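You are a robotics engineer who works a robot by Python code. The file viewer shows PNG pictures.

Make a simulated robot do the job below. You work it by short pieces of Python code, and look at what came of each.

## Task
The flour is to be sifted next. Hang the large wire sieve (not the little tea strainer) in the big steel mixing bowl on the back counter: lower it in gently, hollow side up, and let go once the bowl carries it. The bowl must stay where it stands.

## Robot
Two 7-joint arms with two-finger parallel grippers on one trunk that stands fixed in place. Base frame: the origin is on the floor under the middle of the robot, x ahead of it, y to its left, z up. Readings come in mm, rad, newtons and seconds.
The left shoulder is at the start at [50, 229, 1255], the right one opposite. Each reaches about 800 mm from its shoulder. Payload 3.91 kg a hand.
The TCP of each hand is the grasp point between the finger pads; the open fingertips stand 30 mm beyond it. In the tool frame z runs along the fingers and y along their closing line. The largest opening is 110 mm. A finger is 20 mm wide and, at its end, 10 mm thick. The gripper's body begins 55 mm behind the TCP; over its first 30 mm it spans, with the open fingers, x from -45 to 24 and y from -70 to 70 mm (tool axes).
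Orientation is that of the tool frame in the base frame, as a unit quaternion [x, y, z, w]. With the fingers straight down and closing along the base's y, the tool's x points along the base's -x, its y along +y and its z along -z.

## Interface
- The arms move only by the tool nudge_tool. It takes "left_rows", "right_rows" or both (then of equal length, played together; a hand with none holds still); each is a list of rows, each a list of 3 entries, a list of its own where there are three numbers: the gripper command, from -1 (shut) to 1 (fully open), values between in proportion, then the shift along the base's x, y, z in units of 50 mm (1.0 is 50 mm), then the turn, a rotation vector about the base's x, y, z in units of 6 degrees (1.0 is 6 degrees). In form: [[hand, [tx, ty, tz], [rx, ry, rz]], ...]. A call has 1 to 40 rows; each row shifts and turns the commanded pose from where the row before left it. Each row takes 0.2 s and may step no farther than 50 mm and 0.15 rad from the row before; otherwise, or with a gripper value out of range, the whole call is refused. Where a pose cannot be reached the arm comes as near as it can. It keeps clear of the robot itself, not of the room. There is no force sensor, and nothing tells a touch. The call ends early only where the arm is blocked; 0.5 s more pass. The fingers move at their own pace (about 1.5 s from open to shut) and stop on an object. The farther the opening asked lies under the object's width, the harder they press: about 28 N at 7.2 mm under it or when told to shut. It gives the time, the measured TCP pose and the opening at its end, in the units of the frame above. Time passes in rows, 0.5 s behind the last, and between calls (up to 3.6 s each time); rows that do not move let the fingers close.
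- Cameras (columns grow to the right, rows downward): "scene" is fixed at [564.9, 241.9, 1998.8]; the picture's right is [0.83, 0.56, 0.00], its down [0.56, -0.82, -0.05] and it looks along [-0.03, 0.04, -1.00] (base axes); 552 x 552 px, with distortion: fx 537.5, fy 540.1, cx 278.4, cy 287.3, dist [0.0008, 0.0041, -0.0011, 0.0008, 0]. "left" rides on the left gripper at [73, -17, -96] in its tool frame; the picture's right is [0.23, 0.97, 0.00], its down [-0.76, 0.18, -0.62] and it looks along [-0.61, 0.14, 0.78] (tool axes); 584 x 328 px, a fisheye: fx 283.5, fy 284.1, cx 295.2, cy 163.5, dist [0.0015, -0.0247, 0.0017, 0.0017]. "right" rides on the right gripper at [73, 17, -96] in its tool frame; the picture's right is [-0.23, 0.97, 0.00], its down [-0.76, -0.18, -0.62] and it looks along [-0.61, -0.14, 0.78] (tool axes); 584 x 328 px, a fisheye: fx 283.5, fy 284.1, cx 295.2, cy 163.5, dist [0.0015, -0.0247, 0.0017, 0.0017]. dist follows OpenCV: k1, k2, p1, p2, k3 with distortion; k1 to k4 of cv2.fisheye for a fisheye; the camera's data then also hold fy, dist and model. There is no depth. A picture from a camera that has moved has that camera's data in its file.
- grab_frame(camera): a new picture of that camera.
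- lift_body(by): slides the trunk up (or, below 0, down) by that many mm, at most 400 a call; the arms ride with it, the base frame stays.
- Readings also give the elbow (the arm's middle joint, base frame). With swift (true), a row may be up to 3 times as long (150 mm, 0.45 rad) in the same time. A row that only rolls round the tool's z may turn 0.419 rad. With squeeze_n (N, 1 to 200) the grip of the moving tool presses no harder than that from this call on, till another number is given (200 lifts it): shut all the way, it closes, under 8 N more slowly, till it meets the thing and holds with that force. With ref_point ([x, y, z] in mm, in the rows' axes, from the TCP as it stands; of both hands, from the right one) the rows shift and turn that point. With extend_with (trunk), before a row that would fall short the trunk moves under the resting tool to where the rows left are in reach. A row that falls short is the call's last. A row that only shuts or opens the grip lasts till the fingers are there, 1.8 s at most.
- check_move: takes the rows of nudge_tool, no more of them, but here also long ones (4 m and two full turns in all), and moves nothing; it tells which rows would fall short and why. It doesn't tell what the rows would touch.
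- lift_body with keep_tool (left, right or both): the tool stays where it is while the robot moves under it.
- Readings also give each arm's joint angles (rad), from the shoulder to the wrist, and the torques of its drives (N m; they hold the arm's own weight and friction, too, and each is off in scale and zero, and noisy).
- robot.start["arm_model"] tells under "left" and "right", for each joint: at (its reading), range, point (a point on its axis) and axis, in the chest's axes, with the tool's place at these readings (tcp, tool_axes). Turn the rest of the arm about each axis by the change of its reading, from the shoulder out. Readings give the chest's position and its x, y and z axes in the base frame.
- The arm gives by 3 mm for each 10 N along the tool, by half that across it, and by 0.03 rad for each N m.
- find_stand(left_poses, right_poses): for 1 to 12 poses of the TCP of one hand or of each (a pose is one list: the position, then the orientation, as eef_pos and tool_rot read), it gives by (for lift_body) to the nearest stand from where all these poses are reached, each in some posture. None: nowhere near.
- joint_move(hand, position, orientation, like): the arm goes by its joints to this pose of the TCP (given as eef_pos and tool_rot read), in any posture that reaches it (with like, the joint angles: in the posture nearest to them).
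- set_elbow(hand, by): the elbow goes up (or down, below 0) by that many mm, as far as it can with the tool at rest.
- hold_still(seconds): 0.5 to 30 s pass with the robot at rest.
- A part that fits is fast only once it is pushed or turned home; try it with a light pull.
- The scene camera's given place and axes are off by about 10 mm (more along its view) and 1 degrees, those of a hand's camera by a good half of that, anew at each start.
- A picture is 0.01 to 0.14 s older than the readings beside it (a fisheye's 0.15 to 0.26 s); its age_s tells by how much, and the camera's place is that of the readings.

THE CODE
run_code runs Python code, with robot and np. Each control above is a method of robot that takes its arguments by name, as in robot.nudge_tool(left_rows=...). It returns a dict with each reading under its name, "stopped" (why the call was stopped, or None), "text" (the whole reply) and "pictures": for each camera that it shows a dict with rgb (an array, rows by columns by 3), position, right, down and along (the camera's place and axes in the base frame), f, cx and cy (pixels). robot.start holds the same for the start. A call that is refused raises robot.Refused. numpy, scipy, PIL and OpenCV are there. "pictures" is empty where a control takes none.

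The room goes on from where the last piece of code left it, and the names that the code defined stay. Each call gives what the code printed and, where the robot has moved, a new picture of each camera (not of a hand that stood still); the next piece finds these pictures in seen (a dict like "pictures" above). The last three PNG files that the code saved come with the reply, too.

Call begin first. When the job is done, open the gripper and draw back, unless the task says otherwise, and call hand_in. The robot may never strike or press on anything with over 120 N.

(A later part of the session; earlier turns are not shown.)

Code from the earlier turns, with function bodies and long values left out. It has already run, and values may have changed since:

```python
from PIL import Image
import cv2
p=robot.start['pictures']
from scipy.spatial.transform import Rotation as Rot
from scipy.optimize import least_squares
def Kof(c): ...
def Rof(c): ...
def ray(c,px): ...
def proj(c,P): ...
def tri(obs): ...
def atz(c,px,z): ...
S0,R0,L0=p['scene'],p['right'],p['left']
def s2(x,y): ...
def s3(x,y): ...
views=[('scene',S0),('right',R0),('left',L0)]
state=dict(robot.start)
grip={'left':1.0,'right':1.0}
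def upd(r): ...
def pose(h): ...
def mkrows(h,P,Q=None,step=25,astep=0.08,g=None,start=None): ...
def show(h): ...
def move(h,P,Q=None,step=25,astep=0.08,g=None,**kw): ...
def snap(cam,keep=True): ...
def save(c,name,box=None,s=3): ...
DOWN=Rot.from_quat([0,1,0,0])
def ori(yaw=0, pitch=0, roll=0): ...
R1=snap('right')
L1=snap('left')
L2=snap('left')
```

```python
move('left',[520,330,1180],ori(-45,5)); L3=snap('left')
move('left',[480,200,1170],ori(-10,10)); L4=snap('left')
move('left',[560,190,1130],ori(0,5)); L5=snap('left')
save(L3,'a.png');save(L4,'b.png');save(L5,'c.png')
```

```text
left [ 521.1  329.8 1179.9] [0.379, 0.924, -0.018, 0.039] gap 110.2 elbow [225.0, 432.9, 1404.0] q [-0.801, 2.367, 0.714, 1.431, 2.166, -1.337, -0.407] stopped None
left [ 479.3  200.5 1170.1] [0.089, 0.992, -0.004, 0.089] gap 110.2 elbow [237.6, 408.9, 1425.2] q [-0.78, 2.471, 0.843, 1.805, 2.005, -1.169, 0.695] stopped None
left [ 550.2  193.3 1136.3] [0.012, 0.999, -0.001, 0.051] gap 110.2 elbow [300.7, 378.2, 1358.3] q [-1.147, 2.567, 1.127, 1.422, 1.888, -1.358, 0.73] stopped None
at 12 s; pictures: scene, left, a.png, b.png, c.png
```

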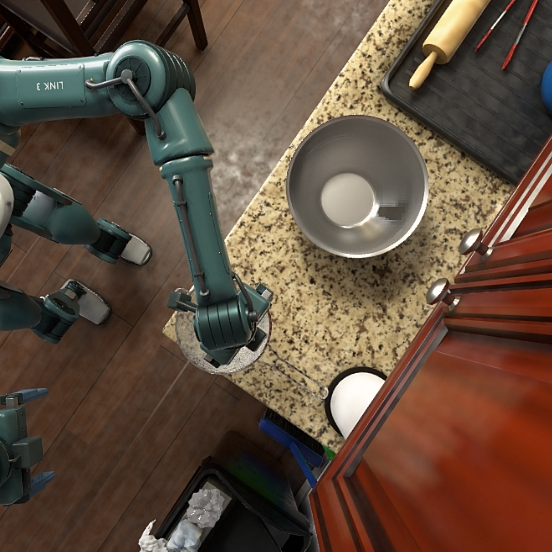

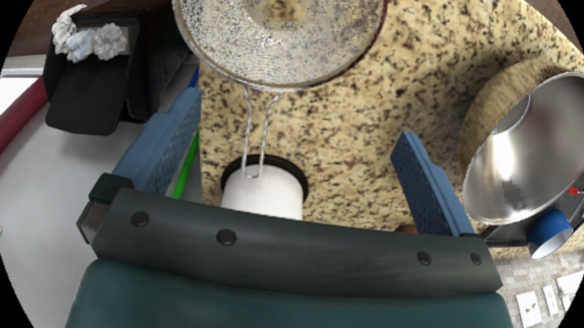

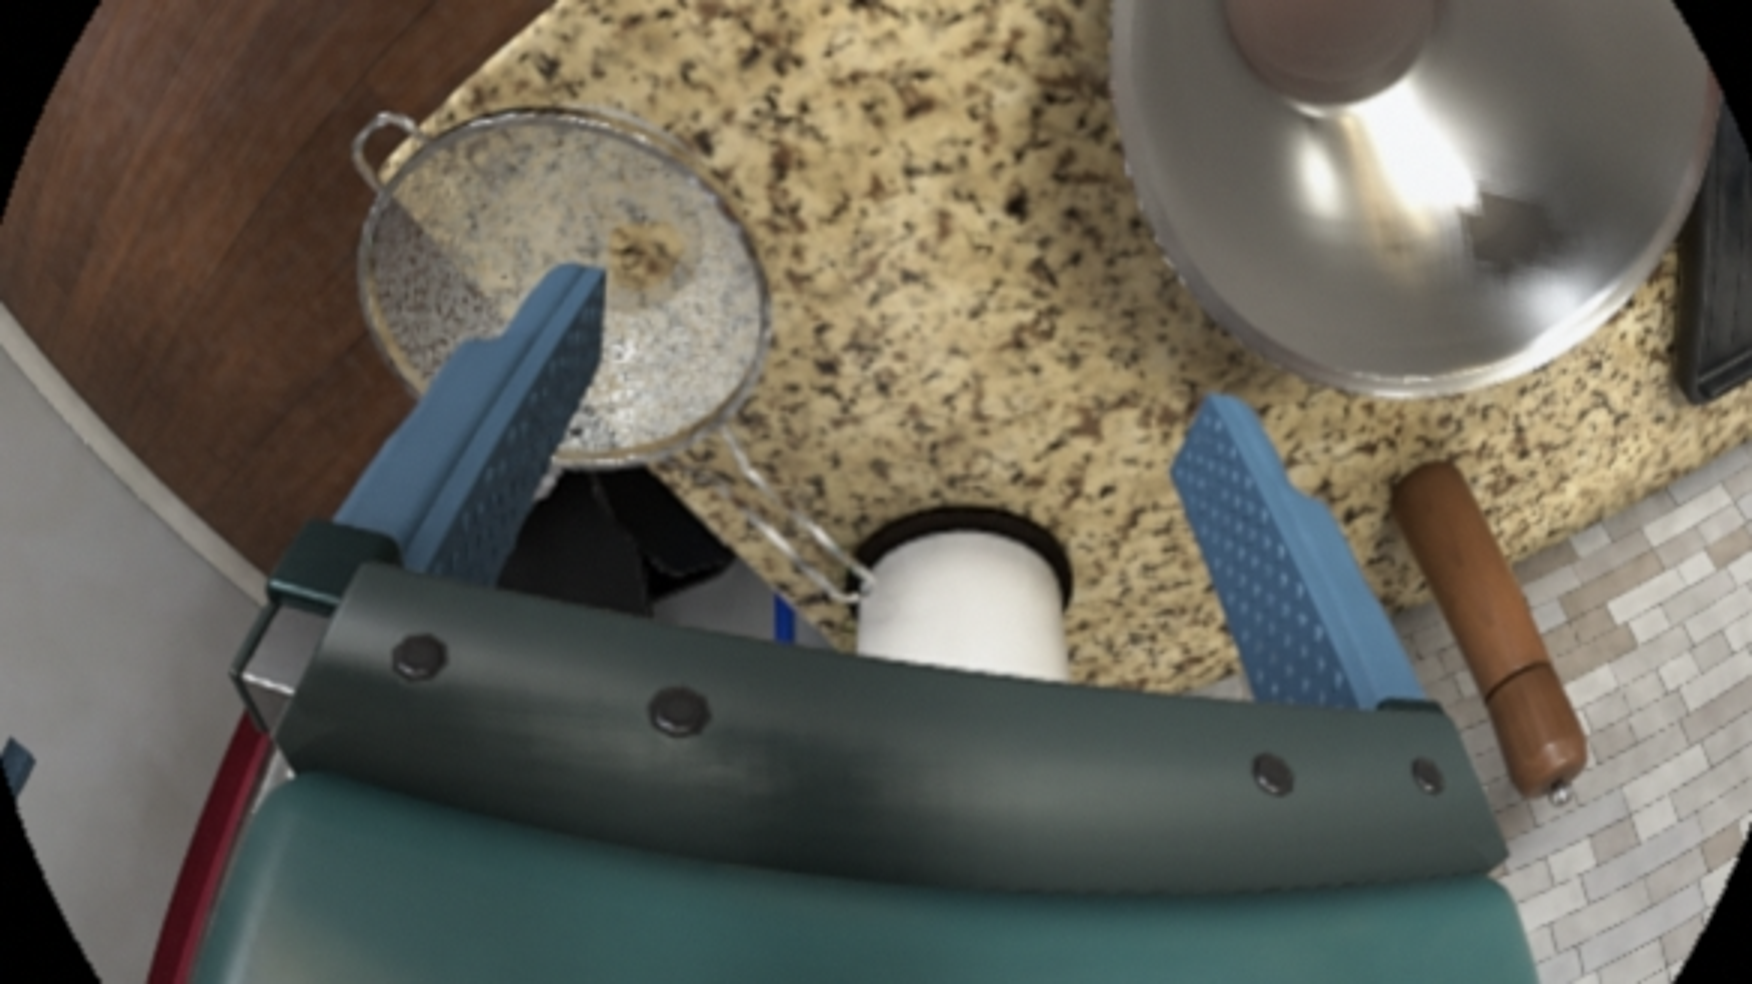

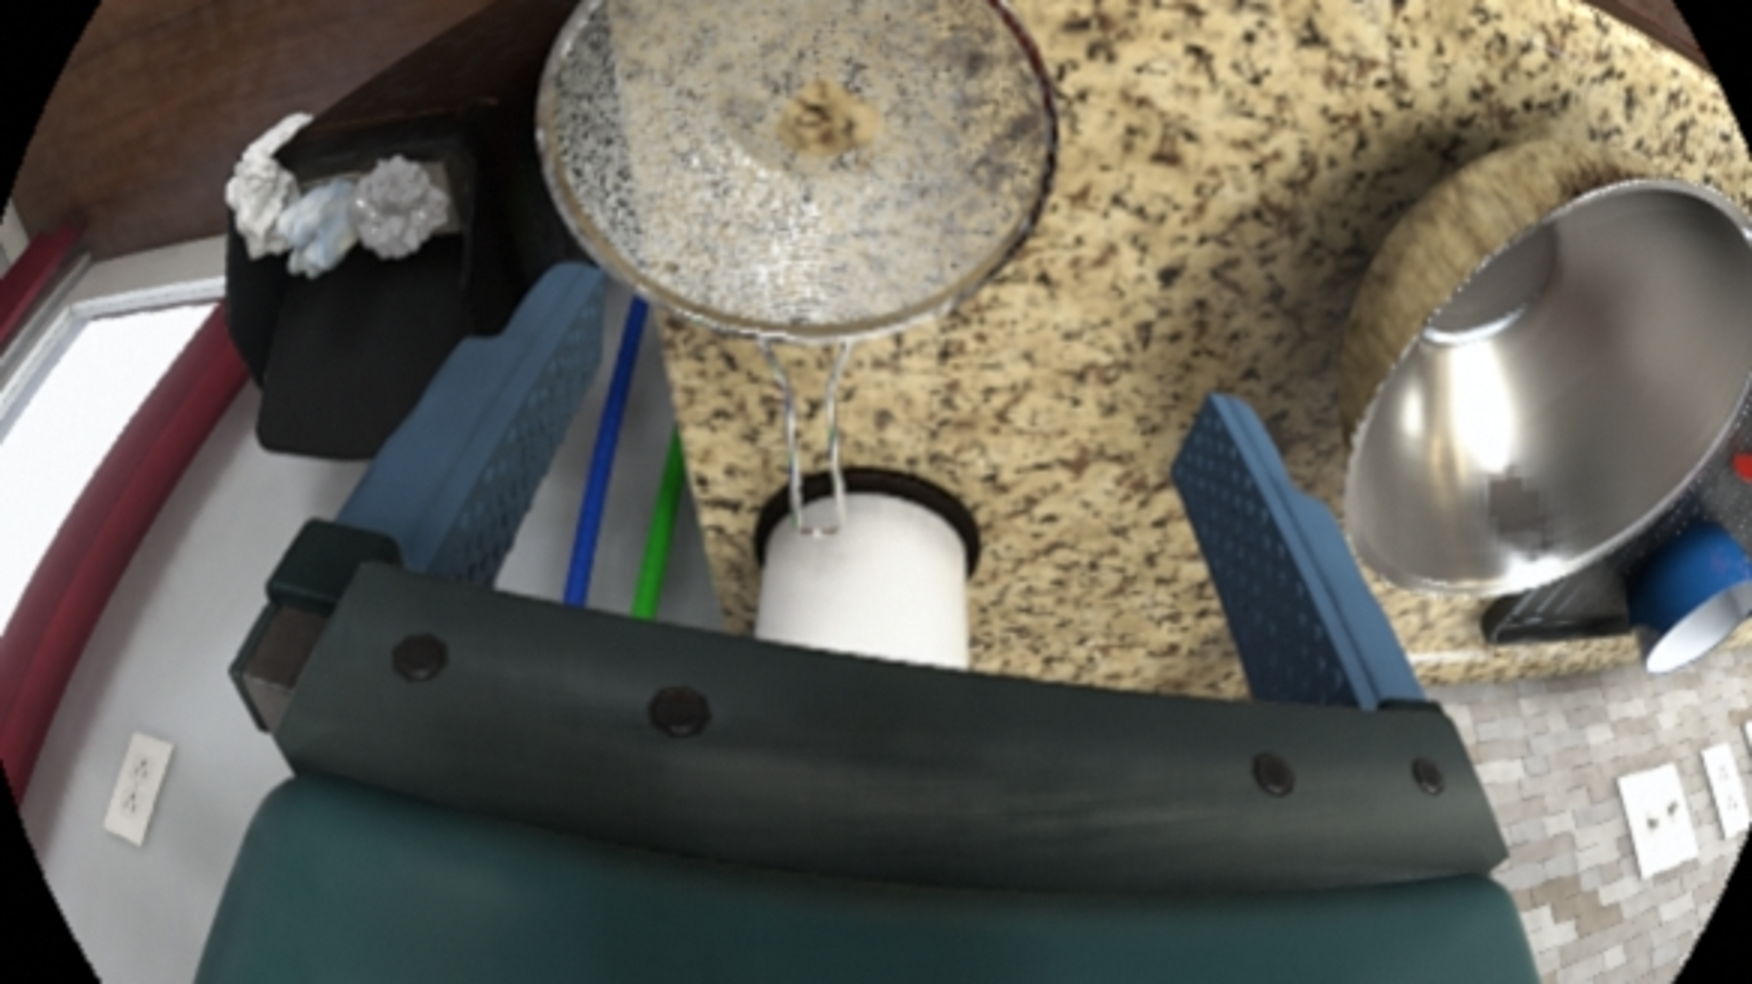

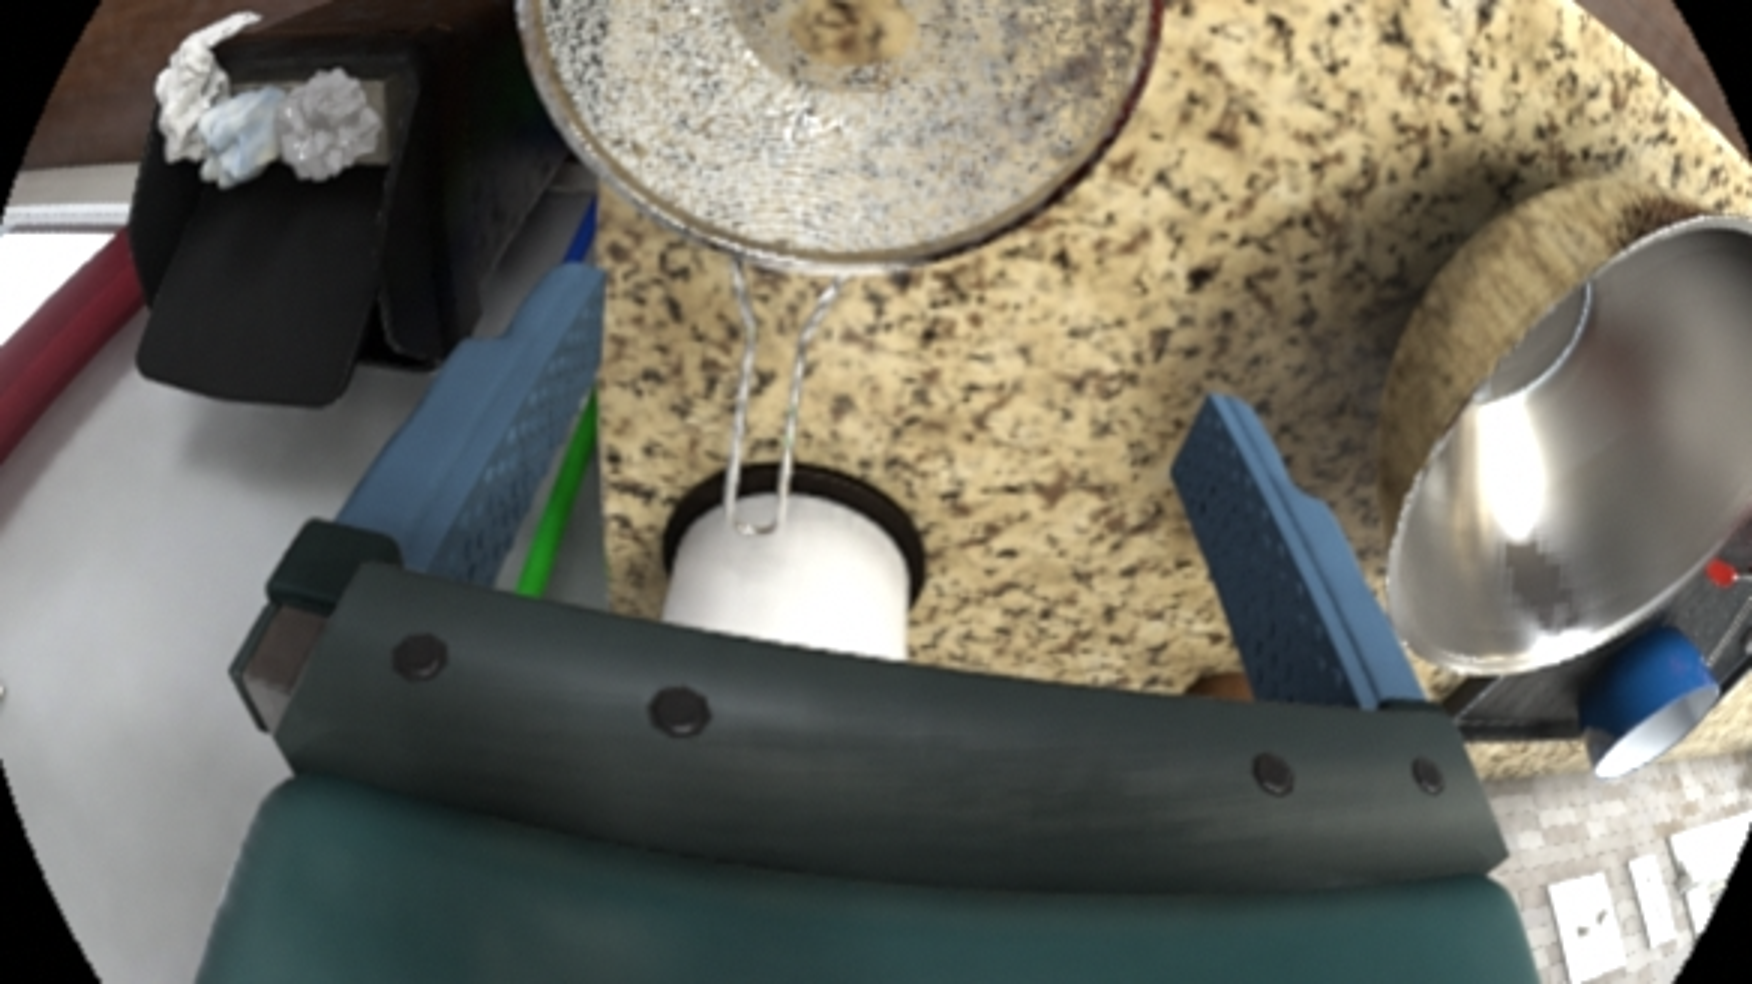

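```python
print(state['text'])
corr={'scene':np.zeros(6),'left':np.zeros(6),'right':np.zeros(6)}
def fix(name,c,extra=None,cr=None):
    x=(corr if cr is None else cr)[name].copy()
    if extra is not None: x=x+extra
    R=Rof(c); c2=dict(c)
    c2['position']=np.array(c['position'])+R@x[:3]
    R2=R@Rot.from_rotvec(x[3:]).as_matrix()
    c2['right'],c2['down'],c2['along']=R2.T
    return c2
X0,X1,Y0,Y1=380,1000,60,800
def rect(c,z,res=1.0):
    xs=np.arange(X0,X1,res); ys=np.arange(Y0,Y1,res)
    XX,YY=np.meshgrid(xs,ys)
    P=np.stack([XX.ravel(),YY.ravel(),np.full(XX.size,z)],1)
    uv=proj(c,P).astype(np.float32).reshape(XX.shape+(2,))
    g=cv2.cvtColor(c['rgb'],cv2.COLOR_RGB2GRAY).astype(np.float32)
    return cv2.remap(g,uv[...,0],uv[...,1],cv2.INTER_CUBIC,borderValue=0)
def hp(g): return cv2.GaussianBlur(g,(0,0),1.2)-cv2.GaussianBlur(g,(0,0),7)
def match(cams,z,S=35,W=16,thr=0.7):
    ims=[hp(rect(c,z)) for c in cams]
    tracks=[]
    for y in range(W+S,Y1-Y0-W-S,22):
        for x in range(W+5,X1-X0-W-S,22):
            T=ims[0][y-W:y+W+1,x-W:x+W+1]
            if T.std()<5: continue
            tr={0:proj(cams[0],[X0+x,Y0+y,z])[0]}
            for i in range(1,len(cams)):
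                xa=max(0,x-W-S); ya=y-W-S
                A=ims[i][ya:y+W+S+1,xa:x+W+S+1]
                m=cv2.matchTemplate(A,T,cv2.TM_CCOEFF_NORMED)
                _,mx,_,(u,v)=cv2.minMaxLoc(m)
                if mx<thr or u in(0,m.shape[1]-1) or v in (0,m.shape[0]-1): continue
                du=(m[v,u-1]-m[v,u+1])/(2*(m[v,u-1]-2*mx+m[v,u+1])); dv=(m[v-1,u]-m[v+1,u])/(2*(m[v-1,u]-2*mx+m[v+1,u]))
                px=proj(cams[i],[X0+xa+u+du+W,Y0+ya+v+dv+W,z])[0]
                if 3<px[0]<cams[i]['rgb'].shape[1]-3 and 3<px[1]<cams[i]['rgb'].shape[0]-3: tr[i]=px
            if len(tr)>1: tracks.append(tr)
    return tracks
extras={}
def calib(z0,S=35):
    global corr,ZC,extras
    cams=[fix(n,c,extras.get(i)) for i,(n,c) in enumerate(views)]
    tracks=match(cams,z0,S)
    n=len(views)
    pairs={i:(np.array([t[0] for t in tracks if i in t]),np.array([t[i] for t in tracks if i in t])) for i in range(1,n)}
    print({i:len(v[0]) for i,v in pairs.items()})
    def unpack(x):
        return {'scene':x[0:6],'left':x[6:12],'right':x[12:18]},x[18],x[19:].reshape(-1,6)
    def f(x,det=False):
        cr,z,ex=unpack(x)
        cs=[fix(nm,c,ex[i-1] if i else None,cr) for i,(nm,c) in enumerate(views)]
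        out=[];dd={}
        for i,(a,b) in pairs.items():
            if len(a)<4: continue
            d=ray(cs[0],a); P=cs[0]['position']+d*((z-cs[0]['position'][2])/d[:,2])[:,None]
            e=(proj(cs[i],P)-b); out.append(e.ravel()/0.5); dd[i]=round(float(np.median(np.linalg.norm(e,axis=1))),2)
        if det: return dd
        e=np.concatenate(out); e=np.sign(e)*np.sqrt(2*np.log1p(e**2/2))
        pri=np.r_[x[0:6]/[8,8,14,.015,.015,.015],x[6:12]/[4,4,6,.008,.008,.008],x[12:18]/[4,4,6,.008,.008,.008],(ex/[.7,.7,.7,.002,.002,.002]).ravel()]
        return np.r_[e,pri]
    x0=np.r_[corr['scene'],corr['left'],corr['right'],z0,np.zeros(6*(n-1))]
    sc=np.r_[np.tile([1,1,1,.002,.002,.002],3),1,np.tile([1,1,1,.002,.002,.002],n-1)]
    r=least_squares(f,x0,x_scale=sc,max_nfev=60)
    corr,ZC,ex=unpack(r.x); extras={i+1:e for i,e in enumerate(ex)}
    print(f(r.x,True),'z',ZC)
    sd=np.sqrt(np.diag(np.linalg.inv(r.jac.T@r.jac)))
    for j,k in enumerate(corr): print(k,corr[k][:3],np.round(np.degrees(corr[k][3:]),2).tolist(),'sd',sd[6*j:6*j+3])
    print('sdz',sd[18]); print(np.c_[ex[:,:3],ex[:,3:]*1000])
calib(915.)
calib(ZC,8)
```

```text
taken
{1: 151, 2: 164, 3: 99, 4: 189, 5: 245, 6: 161, 7: 188, 8: 170}
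{1: 0.2, 2: 0.11, 3: 0.19, 4: 0.19, 5: 0.2, 6: 0.14, 7: 0.21, 8: 0.17} z 908.078299501939
scene [ 5.8  5.2 -3.7] [-0.96, 0.74, 0.04] sd [2.7 2.1 3.3]
left [-2.  -0.5 -3.6] [-0.19, -0.44, 0.43] sd [1.1 2.2 2.2]
right [ 0.3 -2.   5.2] [-0.38, -0.24, 0.91] sd [1.4 2.1 2.5]
sdz 3.0842919417808172
[[ -0.3   0.5   0.5  -2.2   1.3  -4.5]
 [  0.    0.6  -0.1  -1.5   1.6  -0.4]
 [  0.3  -0.6  -0.4   1.8  -1.6   5.5]
 [ -1.7  -0.7  -2.1   1.7  -2.1  -2.9]
 [  2.5   1.4   0.6  -3.4   5.1   2.6]
 [ -0.6  -0.4  -0.9   0.2   5.5 -12.1]
 [  1.5   0.5   1.    0.1 -10.2  16.7]
 [ -1.8  -1.6   1.5   2.7  -0.5  -3.4]]
{1: 114, 2: 145, 3: 89, 4: 191, 5: 226, 6: 163, 7: 164, 8: 160}
{1: 0.11, 2: 0.07, 3: 0.13, 4: 0.21, 5: 0.17, 6: 0.12, 7: 0.12, 8: 0.15} z 908.7025453959654
scene [ 6.8  8.  -2.1] [-0.81, 0.68, -0.04] sd [2.5 1.9 3.2]
left [-2.  -0.2 -3.5] [-0.14, -0.41, 0.37] sd [1.  2.2 2.2]
right [-0.4 -2.3  6.7] [-0.43, -0.09, 0.89] sd [1.4 2.1 2.5]
sdz 3.080830189126959
[[ -0.6   0.5   0.3  -1.9   1.9  -4.8]
 [ -0.1   0.5  -0.4  -1.7   1.5  -0.5]
 [  0.6  -0.6  -0.2   1.4  -2.    5.7]
 [ -1.9  -0.5  -2.2   2.7  -2.1  -2.7]
 [  2.7   1.5   0.6  -3.3   4.5   2.6]
 [ -0.6  -0.4  -0.9   0.1   5.2 -12.8]
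 [  2.    0.4   1.2  -0.4 -10.6  16.5]
 [ -2.1  -1.6   1.6   2.5   1.1  -2.7]]
at 12 s; pictures: none, as the robot has not moved
```

```python
C=[fix(n,c,extras.get(i)) for i,(n,c) in enumerate(views)]
cS,cR0,cL0,cR1,cL1,cL2,cL3,cL4,cL5=C
def t3(x,y): return ((x+.5)/3-.5,(y+.5)/3-.5)
def t25(x,y): return ((x+.5)/2.5-.5,(y+.5)/2.5-.5)
print('corner',tri([(cS,s2(72,492)),(cR0,s3(145,178)),(cL0,t3(365,152))]))
print('hook',tri([(cS,s2(148,245)),(cR0,s3(472,192)),(cL0,t3(405,216)),(cL3,t3(368,128))]))
print('hend',tri([(cS,s2(1060,880)),(cR0,s3(472,938)),(cL4,t3(820,533)),(cL5,t3(755,531)),(cR1,t3(985,662)),(cL3,t3(862,594))]))
print('bottom',tri([(cS,s2(522,478)),(cR0,s3(425,455)),(cL4,t3(826,120)),(cL3,t3(643,255))]))
print('root1',tri([(cS,s2(705,565)),(cR0,s3(520,680)),(cL4,t3(848,340)),(cL5,t3(840,280)),(cL3,t3(722,425)),(cR1,t3(1122,562))]))
print('root2',tri([(cS,s2(640,665)),(cR0,s3(445,700)),(cL4,t3(762,340)),(cL5,t3(736,260)),(cR1,t3(1085,548))]))
print('knee1',tri([(cS,s2(775,648)),(cL4,t3(831,395)),(cL5,t3(803,340)),(cL3,t3(750,472))]))
print('knee2',tri([(cS,s2(745,697)),(cL4,t3(789,392)),(cL5,t3(751,330))]))
def fitcircle(obs,x0,tilt=True):
    def f(x):
        n=np.array([x[4],x[5],1.]) if tilt else np.array([0,0,1.]); n/=np.linalg.norm(n)
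        out=[]
        for c,pts in obs:
            d=ray(c,pts).reshape(-1,3); t=((x[:3]-c['position'])@n)/(d@n)
            P=c['position']+d*t[:,None]
            out.append(np.linalg.norm(P-x[:3],axis=1)-x[3])
        return np.concatenate(out)
    r=least_squares(f,x0); return r.x,np.abs(r.fun).max(),r.fun.std()
sv=fitcircle([(cS,[s2(*q) for q in [(440,170),(152,450),(420,749),(732,440),(640,245),(230,252),(230,675),(640,668)]]),
 (cL3,[t3(*q) for q in [(540,110),(360,270),(600,470),(772,310),(700,172),(400,170),(400,385)]]),
 (cL4,[t3(*q) for q in [(537,130),(1058,130),(800,340),(620,285),(980,285),(575,10)]]),
 (cR0,[s3(*q) for q in [(225,500),(714,440),(430,697),(480,247),(300,345)]])],[495,165,1010,88,0,0])
print('sieve',sv[0][:4],np.round(sv[0][4:],3).tolist(),sv[1:])
bw=fitcircle([(cS,[t25(*q) for q in [(893,287),(715,465),(1072,465),(893,645),(768,338),(1020,340),(768,592),(1020,592)]]),
 (cL1,[t3(*q) for q in [(860,70),(1164,340),(860,612),(640,150),(1080,150),(640,530),(1080,530)]]),
 (cL2,[t3(*q) for q in [(1250,203),(912,500),(1477,390),(1130,690),(1000,320)]]),
 (cL4,[t3(*q) for q in [(1343,520),(1470,595),(1640,180),(1440,305)]])],[560,500,1040,125,0,0],False)
print('bowl',bw)
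```

```text
corner (array([413.2,  72.8, 894.4]), [1.4, 1.0, 1.9])
hook (array([ 406.6,  163.8, 1001. ]), [0.8, 0.4, 0.8, 0.8])
hend (array([753.8, 160.6, 962.8]), [1.7, 2.6, 0.7, 1.3, 2.7, 1.0])
bottom (array([539.8, 164.1, 906.7]), [0.7, 1.9, 1.0, 0.3])
root1 (array([607.7, 178. , 976.6]), [3.2, 0.2, 0.7, 1.8, 0.1, 3.0])
root2 (array([605.5, 143.5, 980.9]), [1.5, 2.6, 0.9, 0.6, 1.3])
knee1 (array([637.9, 170.3, 975.4]), [0.4, 0.9, 0.8, 0.4])
knee2 (array([638.5, 151.5, 973.8]), [0.3, 0.7, 0.9])
sieve [517.8 161.  988.3  90.7] [0.113, 0.045] (np.float64(2.6891591848163614), np.float64(1.0978237017256776))
bowl (array([ 577.2,  511.2, 1031.7,  130.8,    0. ,    0. ]), np.float64(2.678896025630138), np.float64(1.2542086998698112))
at 12 s; pictures: none, as the robot has not moved
```

```python
AM=robot.start['arm_model']
def fk(h,q,chest=None):
    m=AM[h]; R=np.eye(3); t=np.zeros(3); pts=[]
    for i in range(7):
        a=np.array(m['axis'][i]); a/=np.linalg.norm(a); p0=np.array(m['point'][i])
        pts.append(R@p0+t)
        Ri=Rot.from_rotvec(a*(q[i]-m['at'][i])).as_matrix()
        t=R@(p0-Ri@p0)+t; R=R@Ri
    ch=np.array(state['chest position'] if chest is None else chest)
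    return R@np.array(m['tcp'])+t+ch,Rot.from_matrix(R@np.array(m['tool_axes']).T),np.array(pts)+ch
print(fk('left',state['left_joint angles'])[0],state['left_eef_pos'],state['chest position'])
def ik(h,P,Q,q0,chest=None,w=0.3):
    rg=np.array(AM[h]['range']); q0=np.clip(q0,rg[:,0]+.02,rg[:,1]-.02)
    def f(q):
        p_,Q_,_=fk(h,q,chest); return np.r_[p_-P,(Q_*Q.inv()).as_rotvec()*300,w*(q-q0)]
    r=least_squares(f,q0,bounds=(rg[:,0],rg[:,1]))
    return r.x,np.linalg.norm(r.fun[:6]),fk(h,r.x,chest)[2][3]
qn=np.array([1.6,0.5,-1.6,1.0,1.9,-1.4,0.7])
BC=np.array([577.2,511.2,1031.7])
for pit in (10,15,20,25):
    q,e,el=ik('left',np.array([645,161,987.]),ori(0,pit),qn); print('grasp',pit,np.round(q,2).tolist(),round(e,1),el)
    for yaw in (-60,-90,-120,-150):
        u=np.array([np.cos(np.radians(yaw)),np.sin(np.radians(yaw)),0])
        for dz in (15,130):
            q2,e,el=ik('left',BC+u*96+[0,0,dz],ori(yaw,pit+6.5),q+[0,0,0,0,0,0,np.radians(yaw)]); print('    ',yaw,dz,np.round(q2,2).tolist(),round(e,1),el)
```

```text
[ 550.2  194.  1134.8] [550.2, 193.3, 1136.3] [-0.8, 0.3, 1254.1]
grasp 10 [1.52, 0.29, -1.8, 0.85, 1.6, -1.21, 0.58] 0.0 [ 351.5  298.3 1234.8]
     -60 15 [1.53, 0.66, -1.58, 0.48, 1.86, -1.43, -1.25] 0.0 [ 306.6  402.8 1242.5]
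     -60 130 [1.74, 0.58, -1.59, 0.34, 1.83, -1.64, -1.26] 0.0 [ 315.6  382.8 1298.2]
     -90 15 [1.54, 0.8, -1.62, 0.77, 1.89, -1.52, -1.62] 0.0 [ 278.6  438.6 1246.5]
     -90 130 [1.75, 0.76, -1.61, 0.7, 1.88, -1.74, -1.59] 0.0 [ 283.   429.4 1296.2]
     -120 15 [1.58, 0.9, -1.68, 0.92, 1.89, -1.63, -2.08] 0.0 [ 256.9  460.3 1253. ]
     -120 130 [1.78, 0.87, -1.66, 0.87, 1.88, -1.86, -2.04] 0.0 [ 259.8  453.4 1298.1]
     -150 15 [1.62, 0.96, -1.77, 0.98, 1.83, -1.71, -2.61] 0.0 [ 242.3  472.6 1259.9]
     -150 130 [1.83, 0.93, -1.73, 0.93, 1.81, -1.95, -2.59] 0.0 [ 244.   466.4 1302.6]
grasp 15 [1.53, 0.35, -1.81, 0.98, 1.51, -1.13, 0.68] 0.0 [ 347.   316.1 1237.3]
     -60 15 [1.5, 0.69, -1.5, 0.5, 1.88, -1.41, -1.27] 0.0 [ 299.9  411.9 1236.6]
     -60 130 [1.71, 0.64, -1.52, 0.4, 1.85, -1.62, -1.25] 0.0 [ 307.4  397.6 1292.4]
     -90 15 [1.5, 0.79, -1.55, 0.69, 1.93, -1.56, -1.68] 0.0 [ 281.   435.5 1238.9]
     -90 130 [1.72, 0.75, -1.54, 0.63, 1.91, -1.77, -1.63] 0.0 [ 286.2  426.9 1290.1]
     -120 15 [1.54, 0.86, -1.63, 0.8, 1.93, -1.7, -2.14] 0.0 [ 266.5  451.1 1245.3]
     -120 130 [1.75, 0.83, -1.61, 0.75, 1.91, -1.92, -2.09] 0.0 [ 270.2  444.2 1292.9]
     -150 15 [1.58, 0.9, -1.73, 0.84, 1.85, -1.8, -2.67] 0.0 [ 257.8  459.5 1253.6]
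     -150 130 [1.83, 0.86, -1.8, 0.79, 1.88, -2.01, -2.66] 0.0 [ 259.   452.5 1305.8]
grasp 20 [1.53, 0.39, -1.82, 1.09, 1.41, -1.06, 0.78] 0.0 [ 342.4  330.6 1237.7]
     -60 15 [1.46, 0.72, -1.41, 0.51, 1.9, -1.4, -1.31] 0.0 [ 294.   419.  1229.3]
     -60 130 [1.68, 0.68, -1.43, 0.44, 1.86, -1.6, -1.25] 0.0 [ 300.4  409.4 1285. ]
     -90 15 [1.46, 0.77, -1.45, 0.6, 1.95, -1.61, -1.74] 0.0 [ 285.1  430.  1230.7]
     -90 130 [1.68, 0.73, -1.46, 0.54, 1.92, -1.81, -1.67] 0.0 [ 290.7  422.4 1283.6]
     -120 15 [1.49, 0.8, -1.55, 0.66, 1.93, -1.79, -2.21] 0.0 [ 278.3  438.3 1236.2]
     -120 130 [1.71, 0.77, -1.54, 0.61, 1.91, -2.0, -2.15] 0.0 [ 282.7  431.6 1286.8]
     -150 15 [1.54, 0.82, -1.68, 0.68, 1.83, -1.9, -2.74] 0.0 [ 274.9  442.6 1244.5]
     -150 130 [1.91, 0.75, -2.16, 0.63, 2.16, -2.01, -2.78] 0.0 [ 276.9  428.9 1323.3]
grasp 25 [1.52, 0.44, -1.81, 1.18, 1.29, -1.01, 0.89] 0.0 [ 337.7  342.9 1235.4]
     -60 15 [1.41, 0.74, -1.31, 0.51, 1.91, -1.4, -1.34] 0.0 [ 288.9  424.  1220.6]
     -60 130 [1.64, 0.72, -1.33, 0.47, 1.87, -1.59, -1.26] 0.0 [ 294.4  418.8 1276. ]
     -90 15 [1.42, 0.73, -1.34, 0.48, 1.94, -1.67, -1.81] 0.0 [ 291.9  420.6 1222.7]
     -90 130 [1.65, 0.7, -1.35, 0.44, 1.9, -1.86, -1.72] 0.0 [ 297.3  414.7 1277.9]
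     -120 15 [1.45, 0.72, -1.44, 0.46, 1.88, -1.9, -2.3] 0.0 [ 294.6  417.8 1227.3]
     -120 130 [1.8, 0.68, -2.0, 0.41, 2.31, -2.01, -2.29] 0.0 [ 298.   409.  1302.5]
     -150 15 [1.5, 0.71, -1.63, 0.45, 1.79, -2.01, -2.85] 0.0 [ 296.6  416.2 1235.3]
     -150 130 [1.95, 0.65, -2.57, 0.54, 2.5, -2.01, -2.89] 7.2 [ 290.7  407.8 1333.5]
at 12 s; pictures: none, as the robot has not moved
```

```python
move('left',[480,250,1220],ori(0,10))
move('left',[380,330,1260],ori(0,10))
q,e,el=ik('left',np.array([380,330,1250.]),ori(0,10),np.array([1.9,0.7,-1.6,1.8,1.7,-1.5,0.7])); print(q,e,el)
qa=np.array(state['left_joint angles'])
for s in np.linspace(0,1,9):
    P_,Q_,pts=fk('left',qa+(q-qa)*s); print(P_,pts[3],pts[5])
```

```text
left [ 479.3  249.8 1219.8] [0.001, 0.996, -0.005, 0.086] gap 110.2 elbow [219.1, 449.9, 1391.1] q [-0.855, 2.295, 1.094, 1.735, 1.916, -1.459, 0.784] stopped None
left [ 381.3  328.9 1259.2] [-0.004, 0.996, 0.003, 0.088] gap 110.2 elbow [127.9, 511.8, 1356.1] q [-0.574, 1.936, 1.068, 1.988, 1.923, -1.716, 0.738] stopped None
[ 2.1  1.3 -1.5  2.   1.8 -1.9  0.8] 0.00026155669702373867 [ 148.7  518.  1311.7]
[ 379.7  329.2 1259.2] [ 126.2  512.5 1356.9] [ 345.9  327.7 1446.2]
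[ 362.6  374.  1262.1] [  87.1  523.4 1347.8] [ 325.9  370.7 1448.5]
[ 347.7  402.8 1254.1] [  61.3  531.7 1325.1] [ 309.6  407.1 1440.2]
[ 341.1  413.2 1240. ] [  52.5  537.1 1296.7] [ 302.4  430.1 1425.2]
[ 344.3  406.4 1226.6] [  60.9  539.2 1271.4] [ 306.7  435.8 1410.5]
[ 354.4  387.2 1219.8] [  82.3  538.1 1257.1] [ 319.4  424.1 1402.9]
[ 366.2  362.8 1222.1] [ 109.8  533.8 1258.9] [ 334.2  398.1 1406.1]
[ 375.5  341.3 1232.7] [ 134.7  527.  1278. ] [ 344.6  364.1 1418.8]
[ 380.  330. 1250.] [ 148.7  518.  1311.7] [ 347.   330.  1437.1]
at 15 s; pictures: scene, left
```

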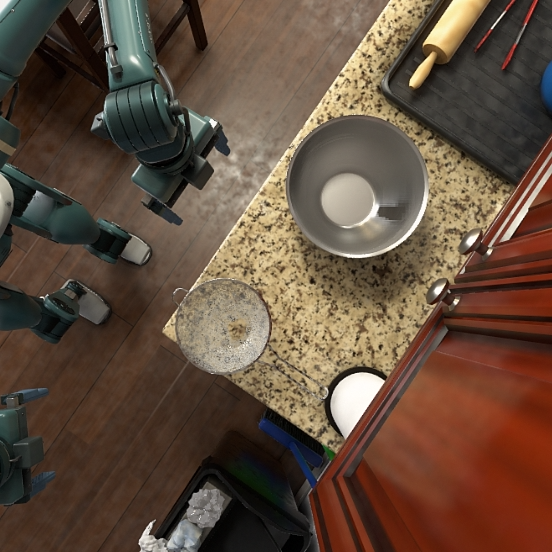

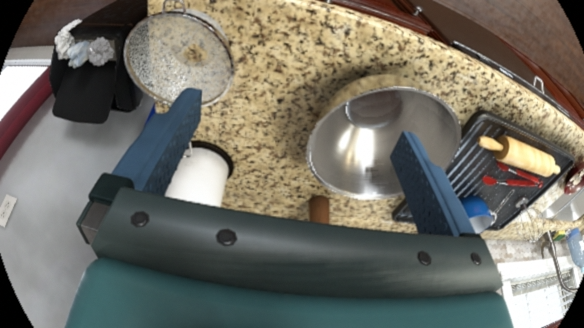

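```python
r=upd(robot.joint_move(hand='left',position=[380,330,1250],orientation=ori(0,10).as_quat().tolist(),like=q.tolist())); show('left')
rows=mkrows('right',[420,-30,1060],ori(65,55))
ck=robot.check_move(right_rows=rows)['text']; print(ck)
if 'every row' in ck:
    move('right',[420,-30,1060],ori(65,55)); R2=snap('right'); save(R2,'a.png')
```

```text
left [ 379.5  331.4 1249.6] [0.0, 0.996, -0.003, 0.086] gap 110.2 elbow [151.7, 517.6, 1307.4] q [2.002, 1.26, -1.431, 1.998, 1.815, -1.881, 0.785] stopped None
every row is in reach
right [ 420.2  -29.6 1059.5] [-0.477, 0.747, 0.249, 0.391] gap 109.9 elbow [255.6, -457.9, 1184.3] q [1.229, 0.873, -1.499, 2.166, 1.052, -0.59, 0.279] stopped None
at 23 s; pictures: scene, right, left, a.png
```

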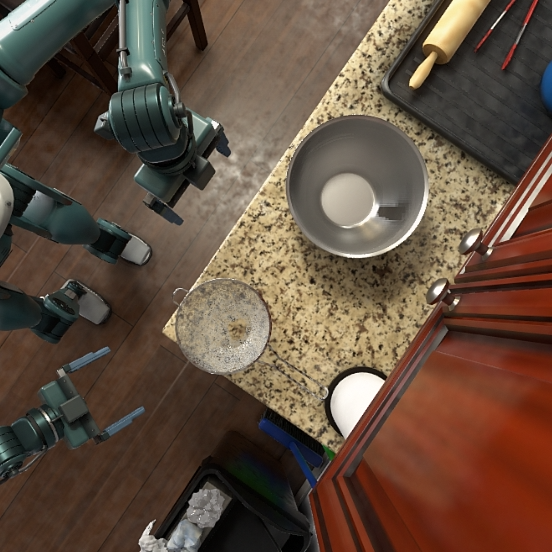

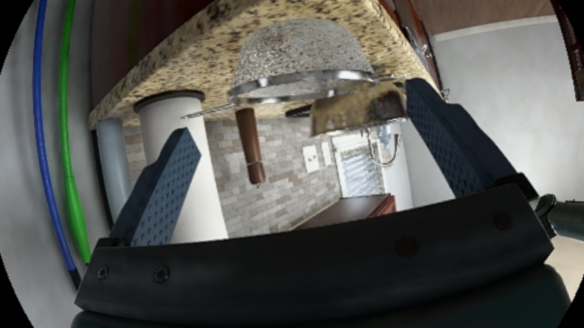

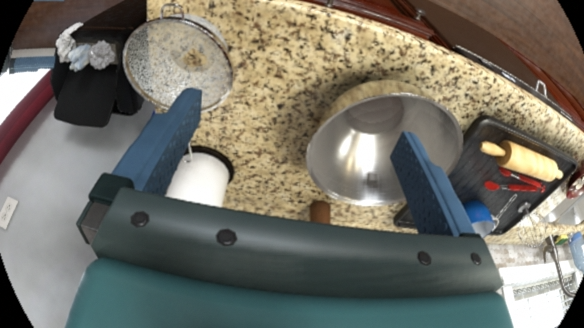

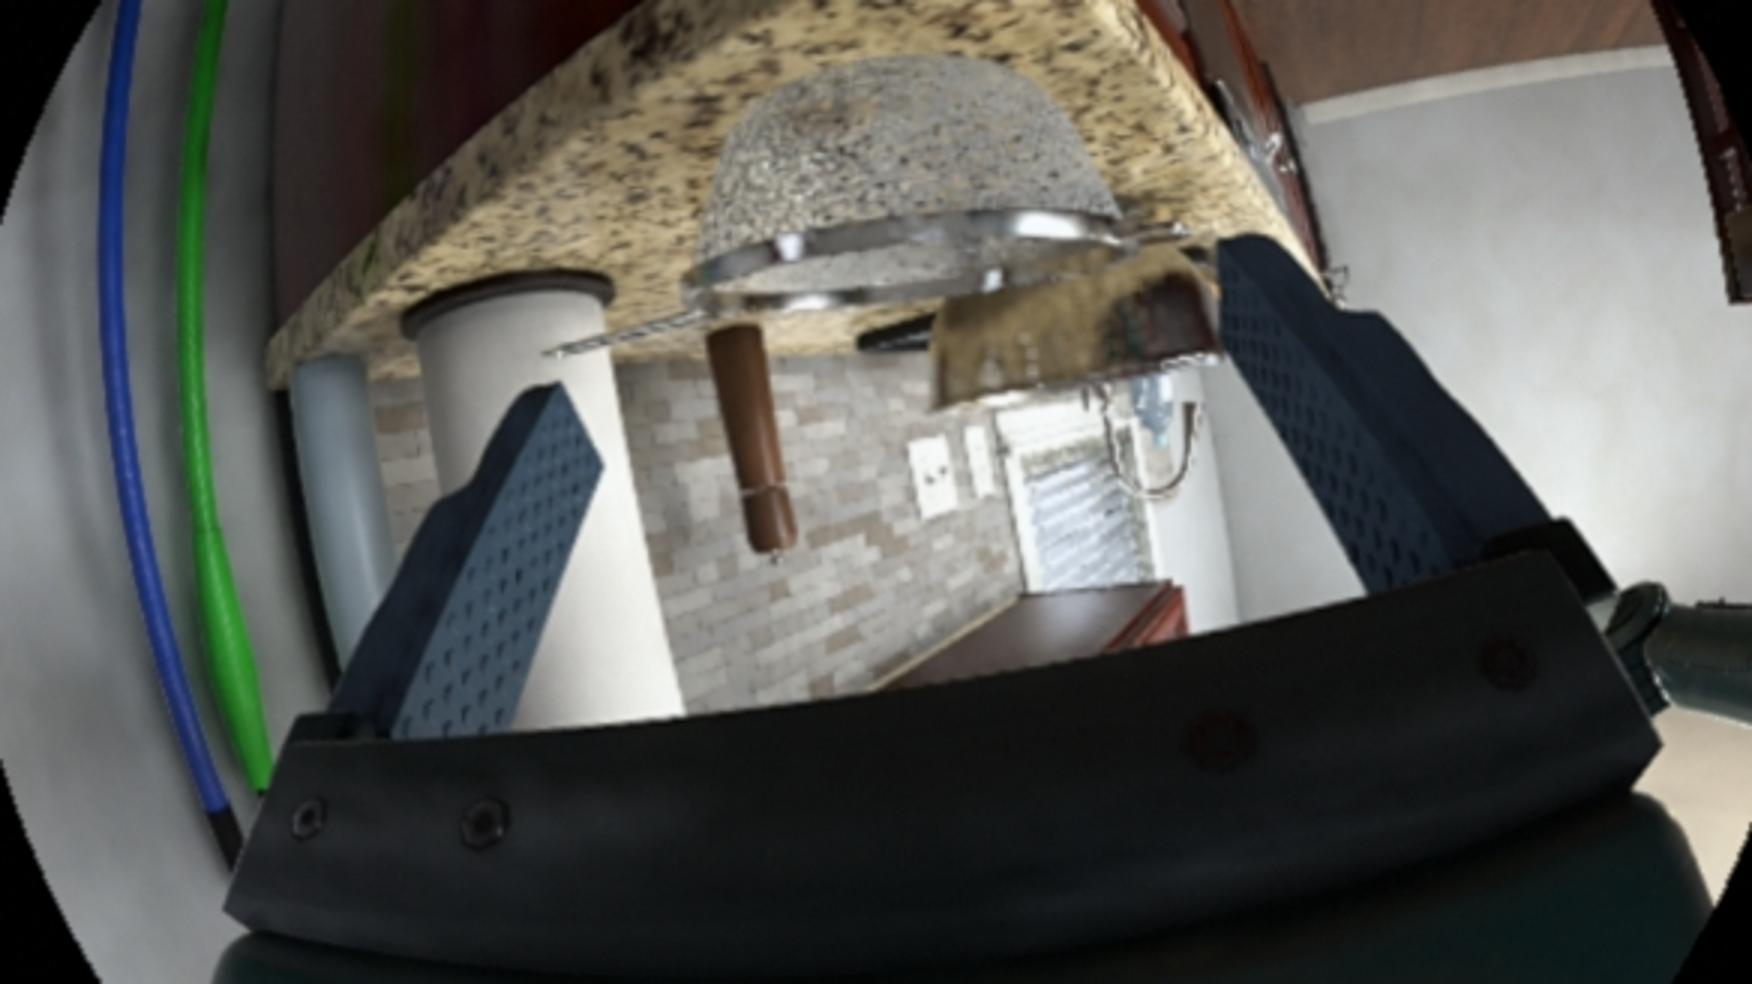

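```python
def virt(c,target,f=1400,size=(1400,800)):
    a=np.array(target,float)-c['position']; a/=np.linalg.norm(a)
    up=np.array([0,0,1.]) if abs(a[2])<0.9 else np.array([1.,0,0])
    rt=np.cross(a,up); rt/=np.linalg.norm(rt); dn=np.cross(a,rt)
    v=dict(position=c['position'],right=rt,down=dn,along=a,f=f,fy=f,cx=size[0]/2,cy=size[1]/2,dist=np.zeros(5),model='radial')
    U,V=np.meshgrid(np.arange(size[0]),np.arange(size[1]))
    D=((U.ravel()-v['cx'])/f)[:,None]*rt+((V.ravel()-v['cy'])/f)[:,None]*dn+a
    uv=proj(c,c['position']+D*300).astype(np.float32).reshape(size[1],size[0],2)
    v['rgb']=cv2.remap(c['rgb'],uv[...,0],uv[...,1],cv2.INTER_CUBIC)
    return v
def draw(v,name,sets=(),gamma=1.0):
    im=(255*(v['rgb']/255.)**gamma).astype(np.uint8).copy()
    for P,col in sets:
        for u in proj(v,P):
            if np.all(np.abs(u)<5000): cv2.circle(im,(int(round(u[0])),int(round(u[1]))),2,col,-1)
    Image.fromarray(im).save(name)
def circ(c,r,n=(0,0,1),k=48):
    n=np.array(n,float);n/=np.linalg.norm(n);a=np.cross([0,1,0],n);a/=np.linalg.norm(a);b=np.cross(n,a)
    t=np.linspace(0,2*np.pi,k,endpoint=False); return np.array(c)+r*(np.outer(np.cos(t),a)+np.outer(np.sin(t),b))
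move('right',[560,-40,1050],ori(82,55)); R3=snap('right')
move('left',[520,220,1170],ori(0,10),g=0.0)
move('left',[630,161,1070],ori(0,10)); L6=snap('left')
calib(ZC,10)
C=[fix(n,c,extras.get(i)) for i,(n,c) in enumerate(views)]
pts=np.array([[406.6,163.8,1001],[753.8,160.6,962.8],[637.9,170.3,975.4],[638.5,151.5,973.8]])
sets=[(circ(sv[0][:3],sv[0][3],(sv[0][4],sv[0][5],1)),(255,0,0)),(pts,(0,255,0)),(circ(BC,130.8),(0,0,255))]
draw(virt(C[-2],[570,161,980],f=900),'a.png',sets)
draw(virt(C[-1],[660,161,970],f=900),'b.png',sets)
```

```text
right [ 560.6  -39.2 1049.6] [-0.581, 0.672, 0.303, 0.345] gap 109.9 elbow [307.3, -384.6, 1170.0] q [1.232, 0.581, -1.342, 1.361, 2.032, -0.867, -0.969] stopped None
left [ 520.4  217.9 1170.2] [0.0, 0.996, 0.004, 0.087] gap 54.5 elbow [281.0, 430.0, 1309.4] q [1.792, 0.768, -1.564, 1.623, 1.604, -1.613, 0.853] stopped None
left [ 631.4  162.3 1071.4] [0.0, 0.996, -0.002, 0.088] gap 54.5 elbow [345.2, 326.0, 1263.1] q [1.592, 0.382, -1.613, 1.026, 1.501, -1.41, 0.653] stopped None
{1: 119, 2: 153, 3: 88, 4: 194, 5: 230, 6: 172, 7: 168, 8: 161, 9: 40, 10: 76, 11: 144}
{1: 0.13, 2: 0.08, 3: 0.13, 4: 0.18, 5: 0.15, 6: 0.13, 7: 0.13, 8: 0.17, 9: 0.23, 10: 0.27, 11: 0.11} z 911.8351940411291
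scene [ 7.9  4.9 -8.5] [-0.84, 0.75, -0.33] sd [2.4 1.8 1.9]
left [ 0.2  2.7 -7.1] [-0.17, -0.21, 0.15] sd [0.9 1.2 0.8]
right [2.  0.4 3.6] [-0.54, -0.11, 0.64] sd [0.9 1.3 1. ]
sdz 1.2871728744099802
[[ -0.8   0.7  -0.2  -1.2   3.9  -4.3]
 [ -0.2   0.3  -0.5  -1.2   1.   -0.8]
 [  0.2  -0.    0.5   0.9  -1.9   5.7]
 [ -1.2  -0.7  -2.3   2.9  -1.8  -2.9]
 [  2.9   1.6   1.1  -3.3   4.4   2.2]
 [ -0.5  -1.   -1.5   1.5   5.6 -12.8]
 [  1.8   1.    2.3  -0.6 -10.6  16.9]
 [ -1.9  -0.9   3.    2.    0.3  -2.8]
 [ -1.3  -0.3   0.5   1.7  -1.8   0. ]
 [  2.   -0.3  -0.8  -1.9  -0.3  -0.8]
 [ -0.8  -0.3  -2.3  -1.5   0.7   0.3]]
at 29 s; pictures: scene, right, left, a.png, b.png
```

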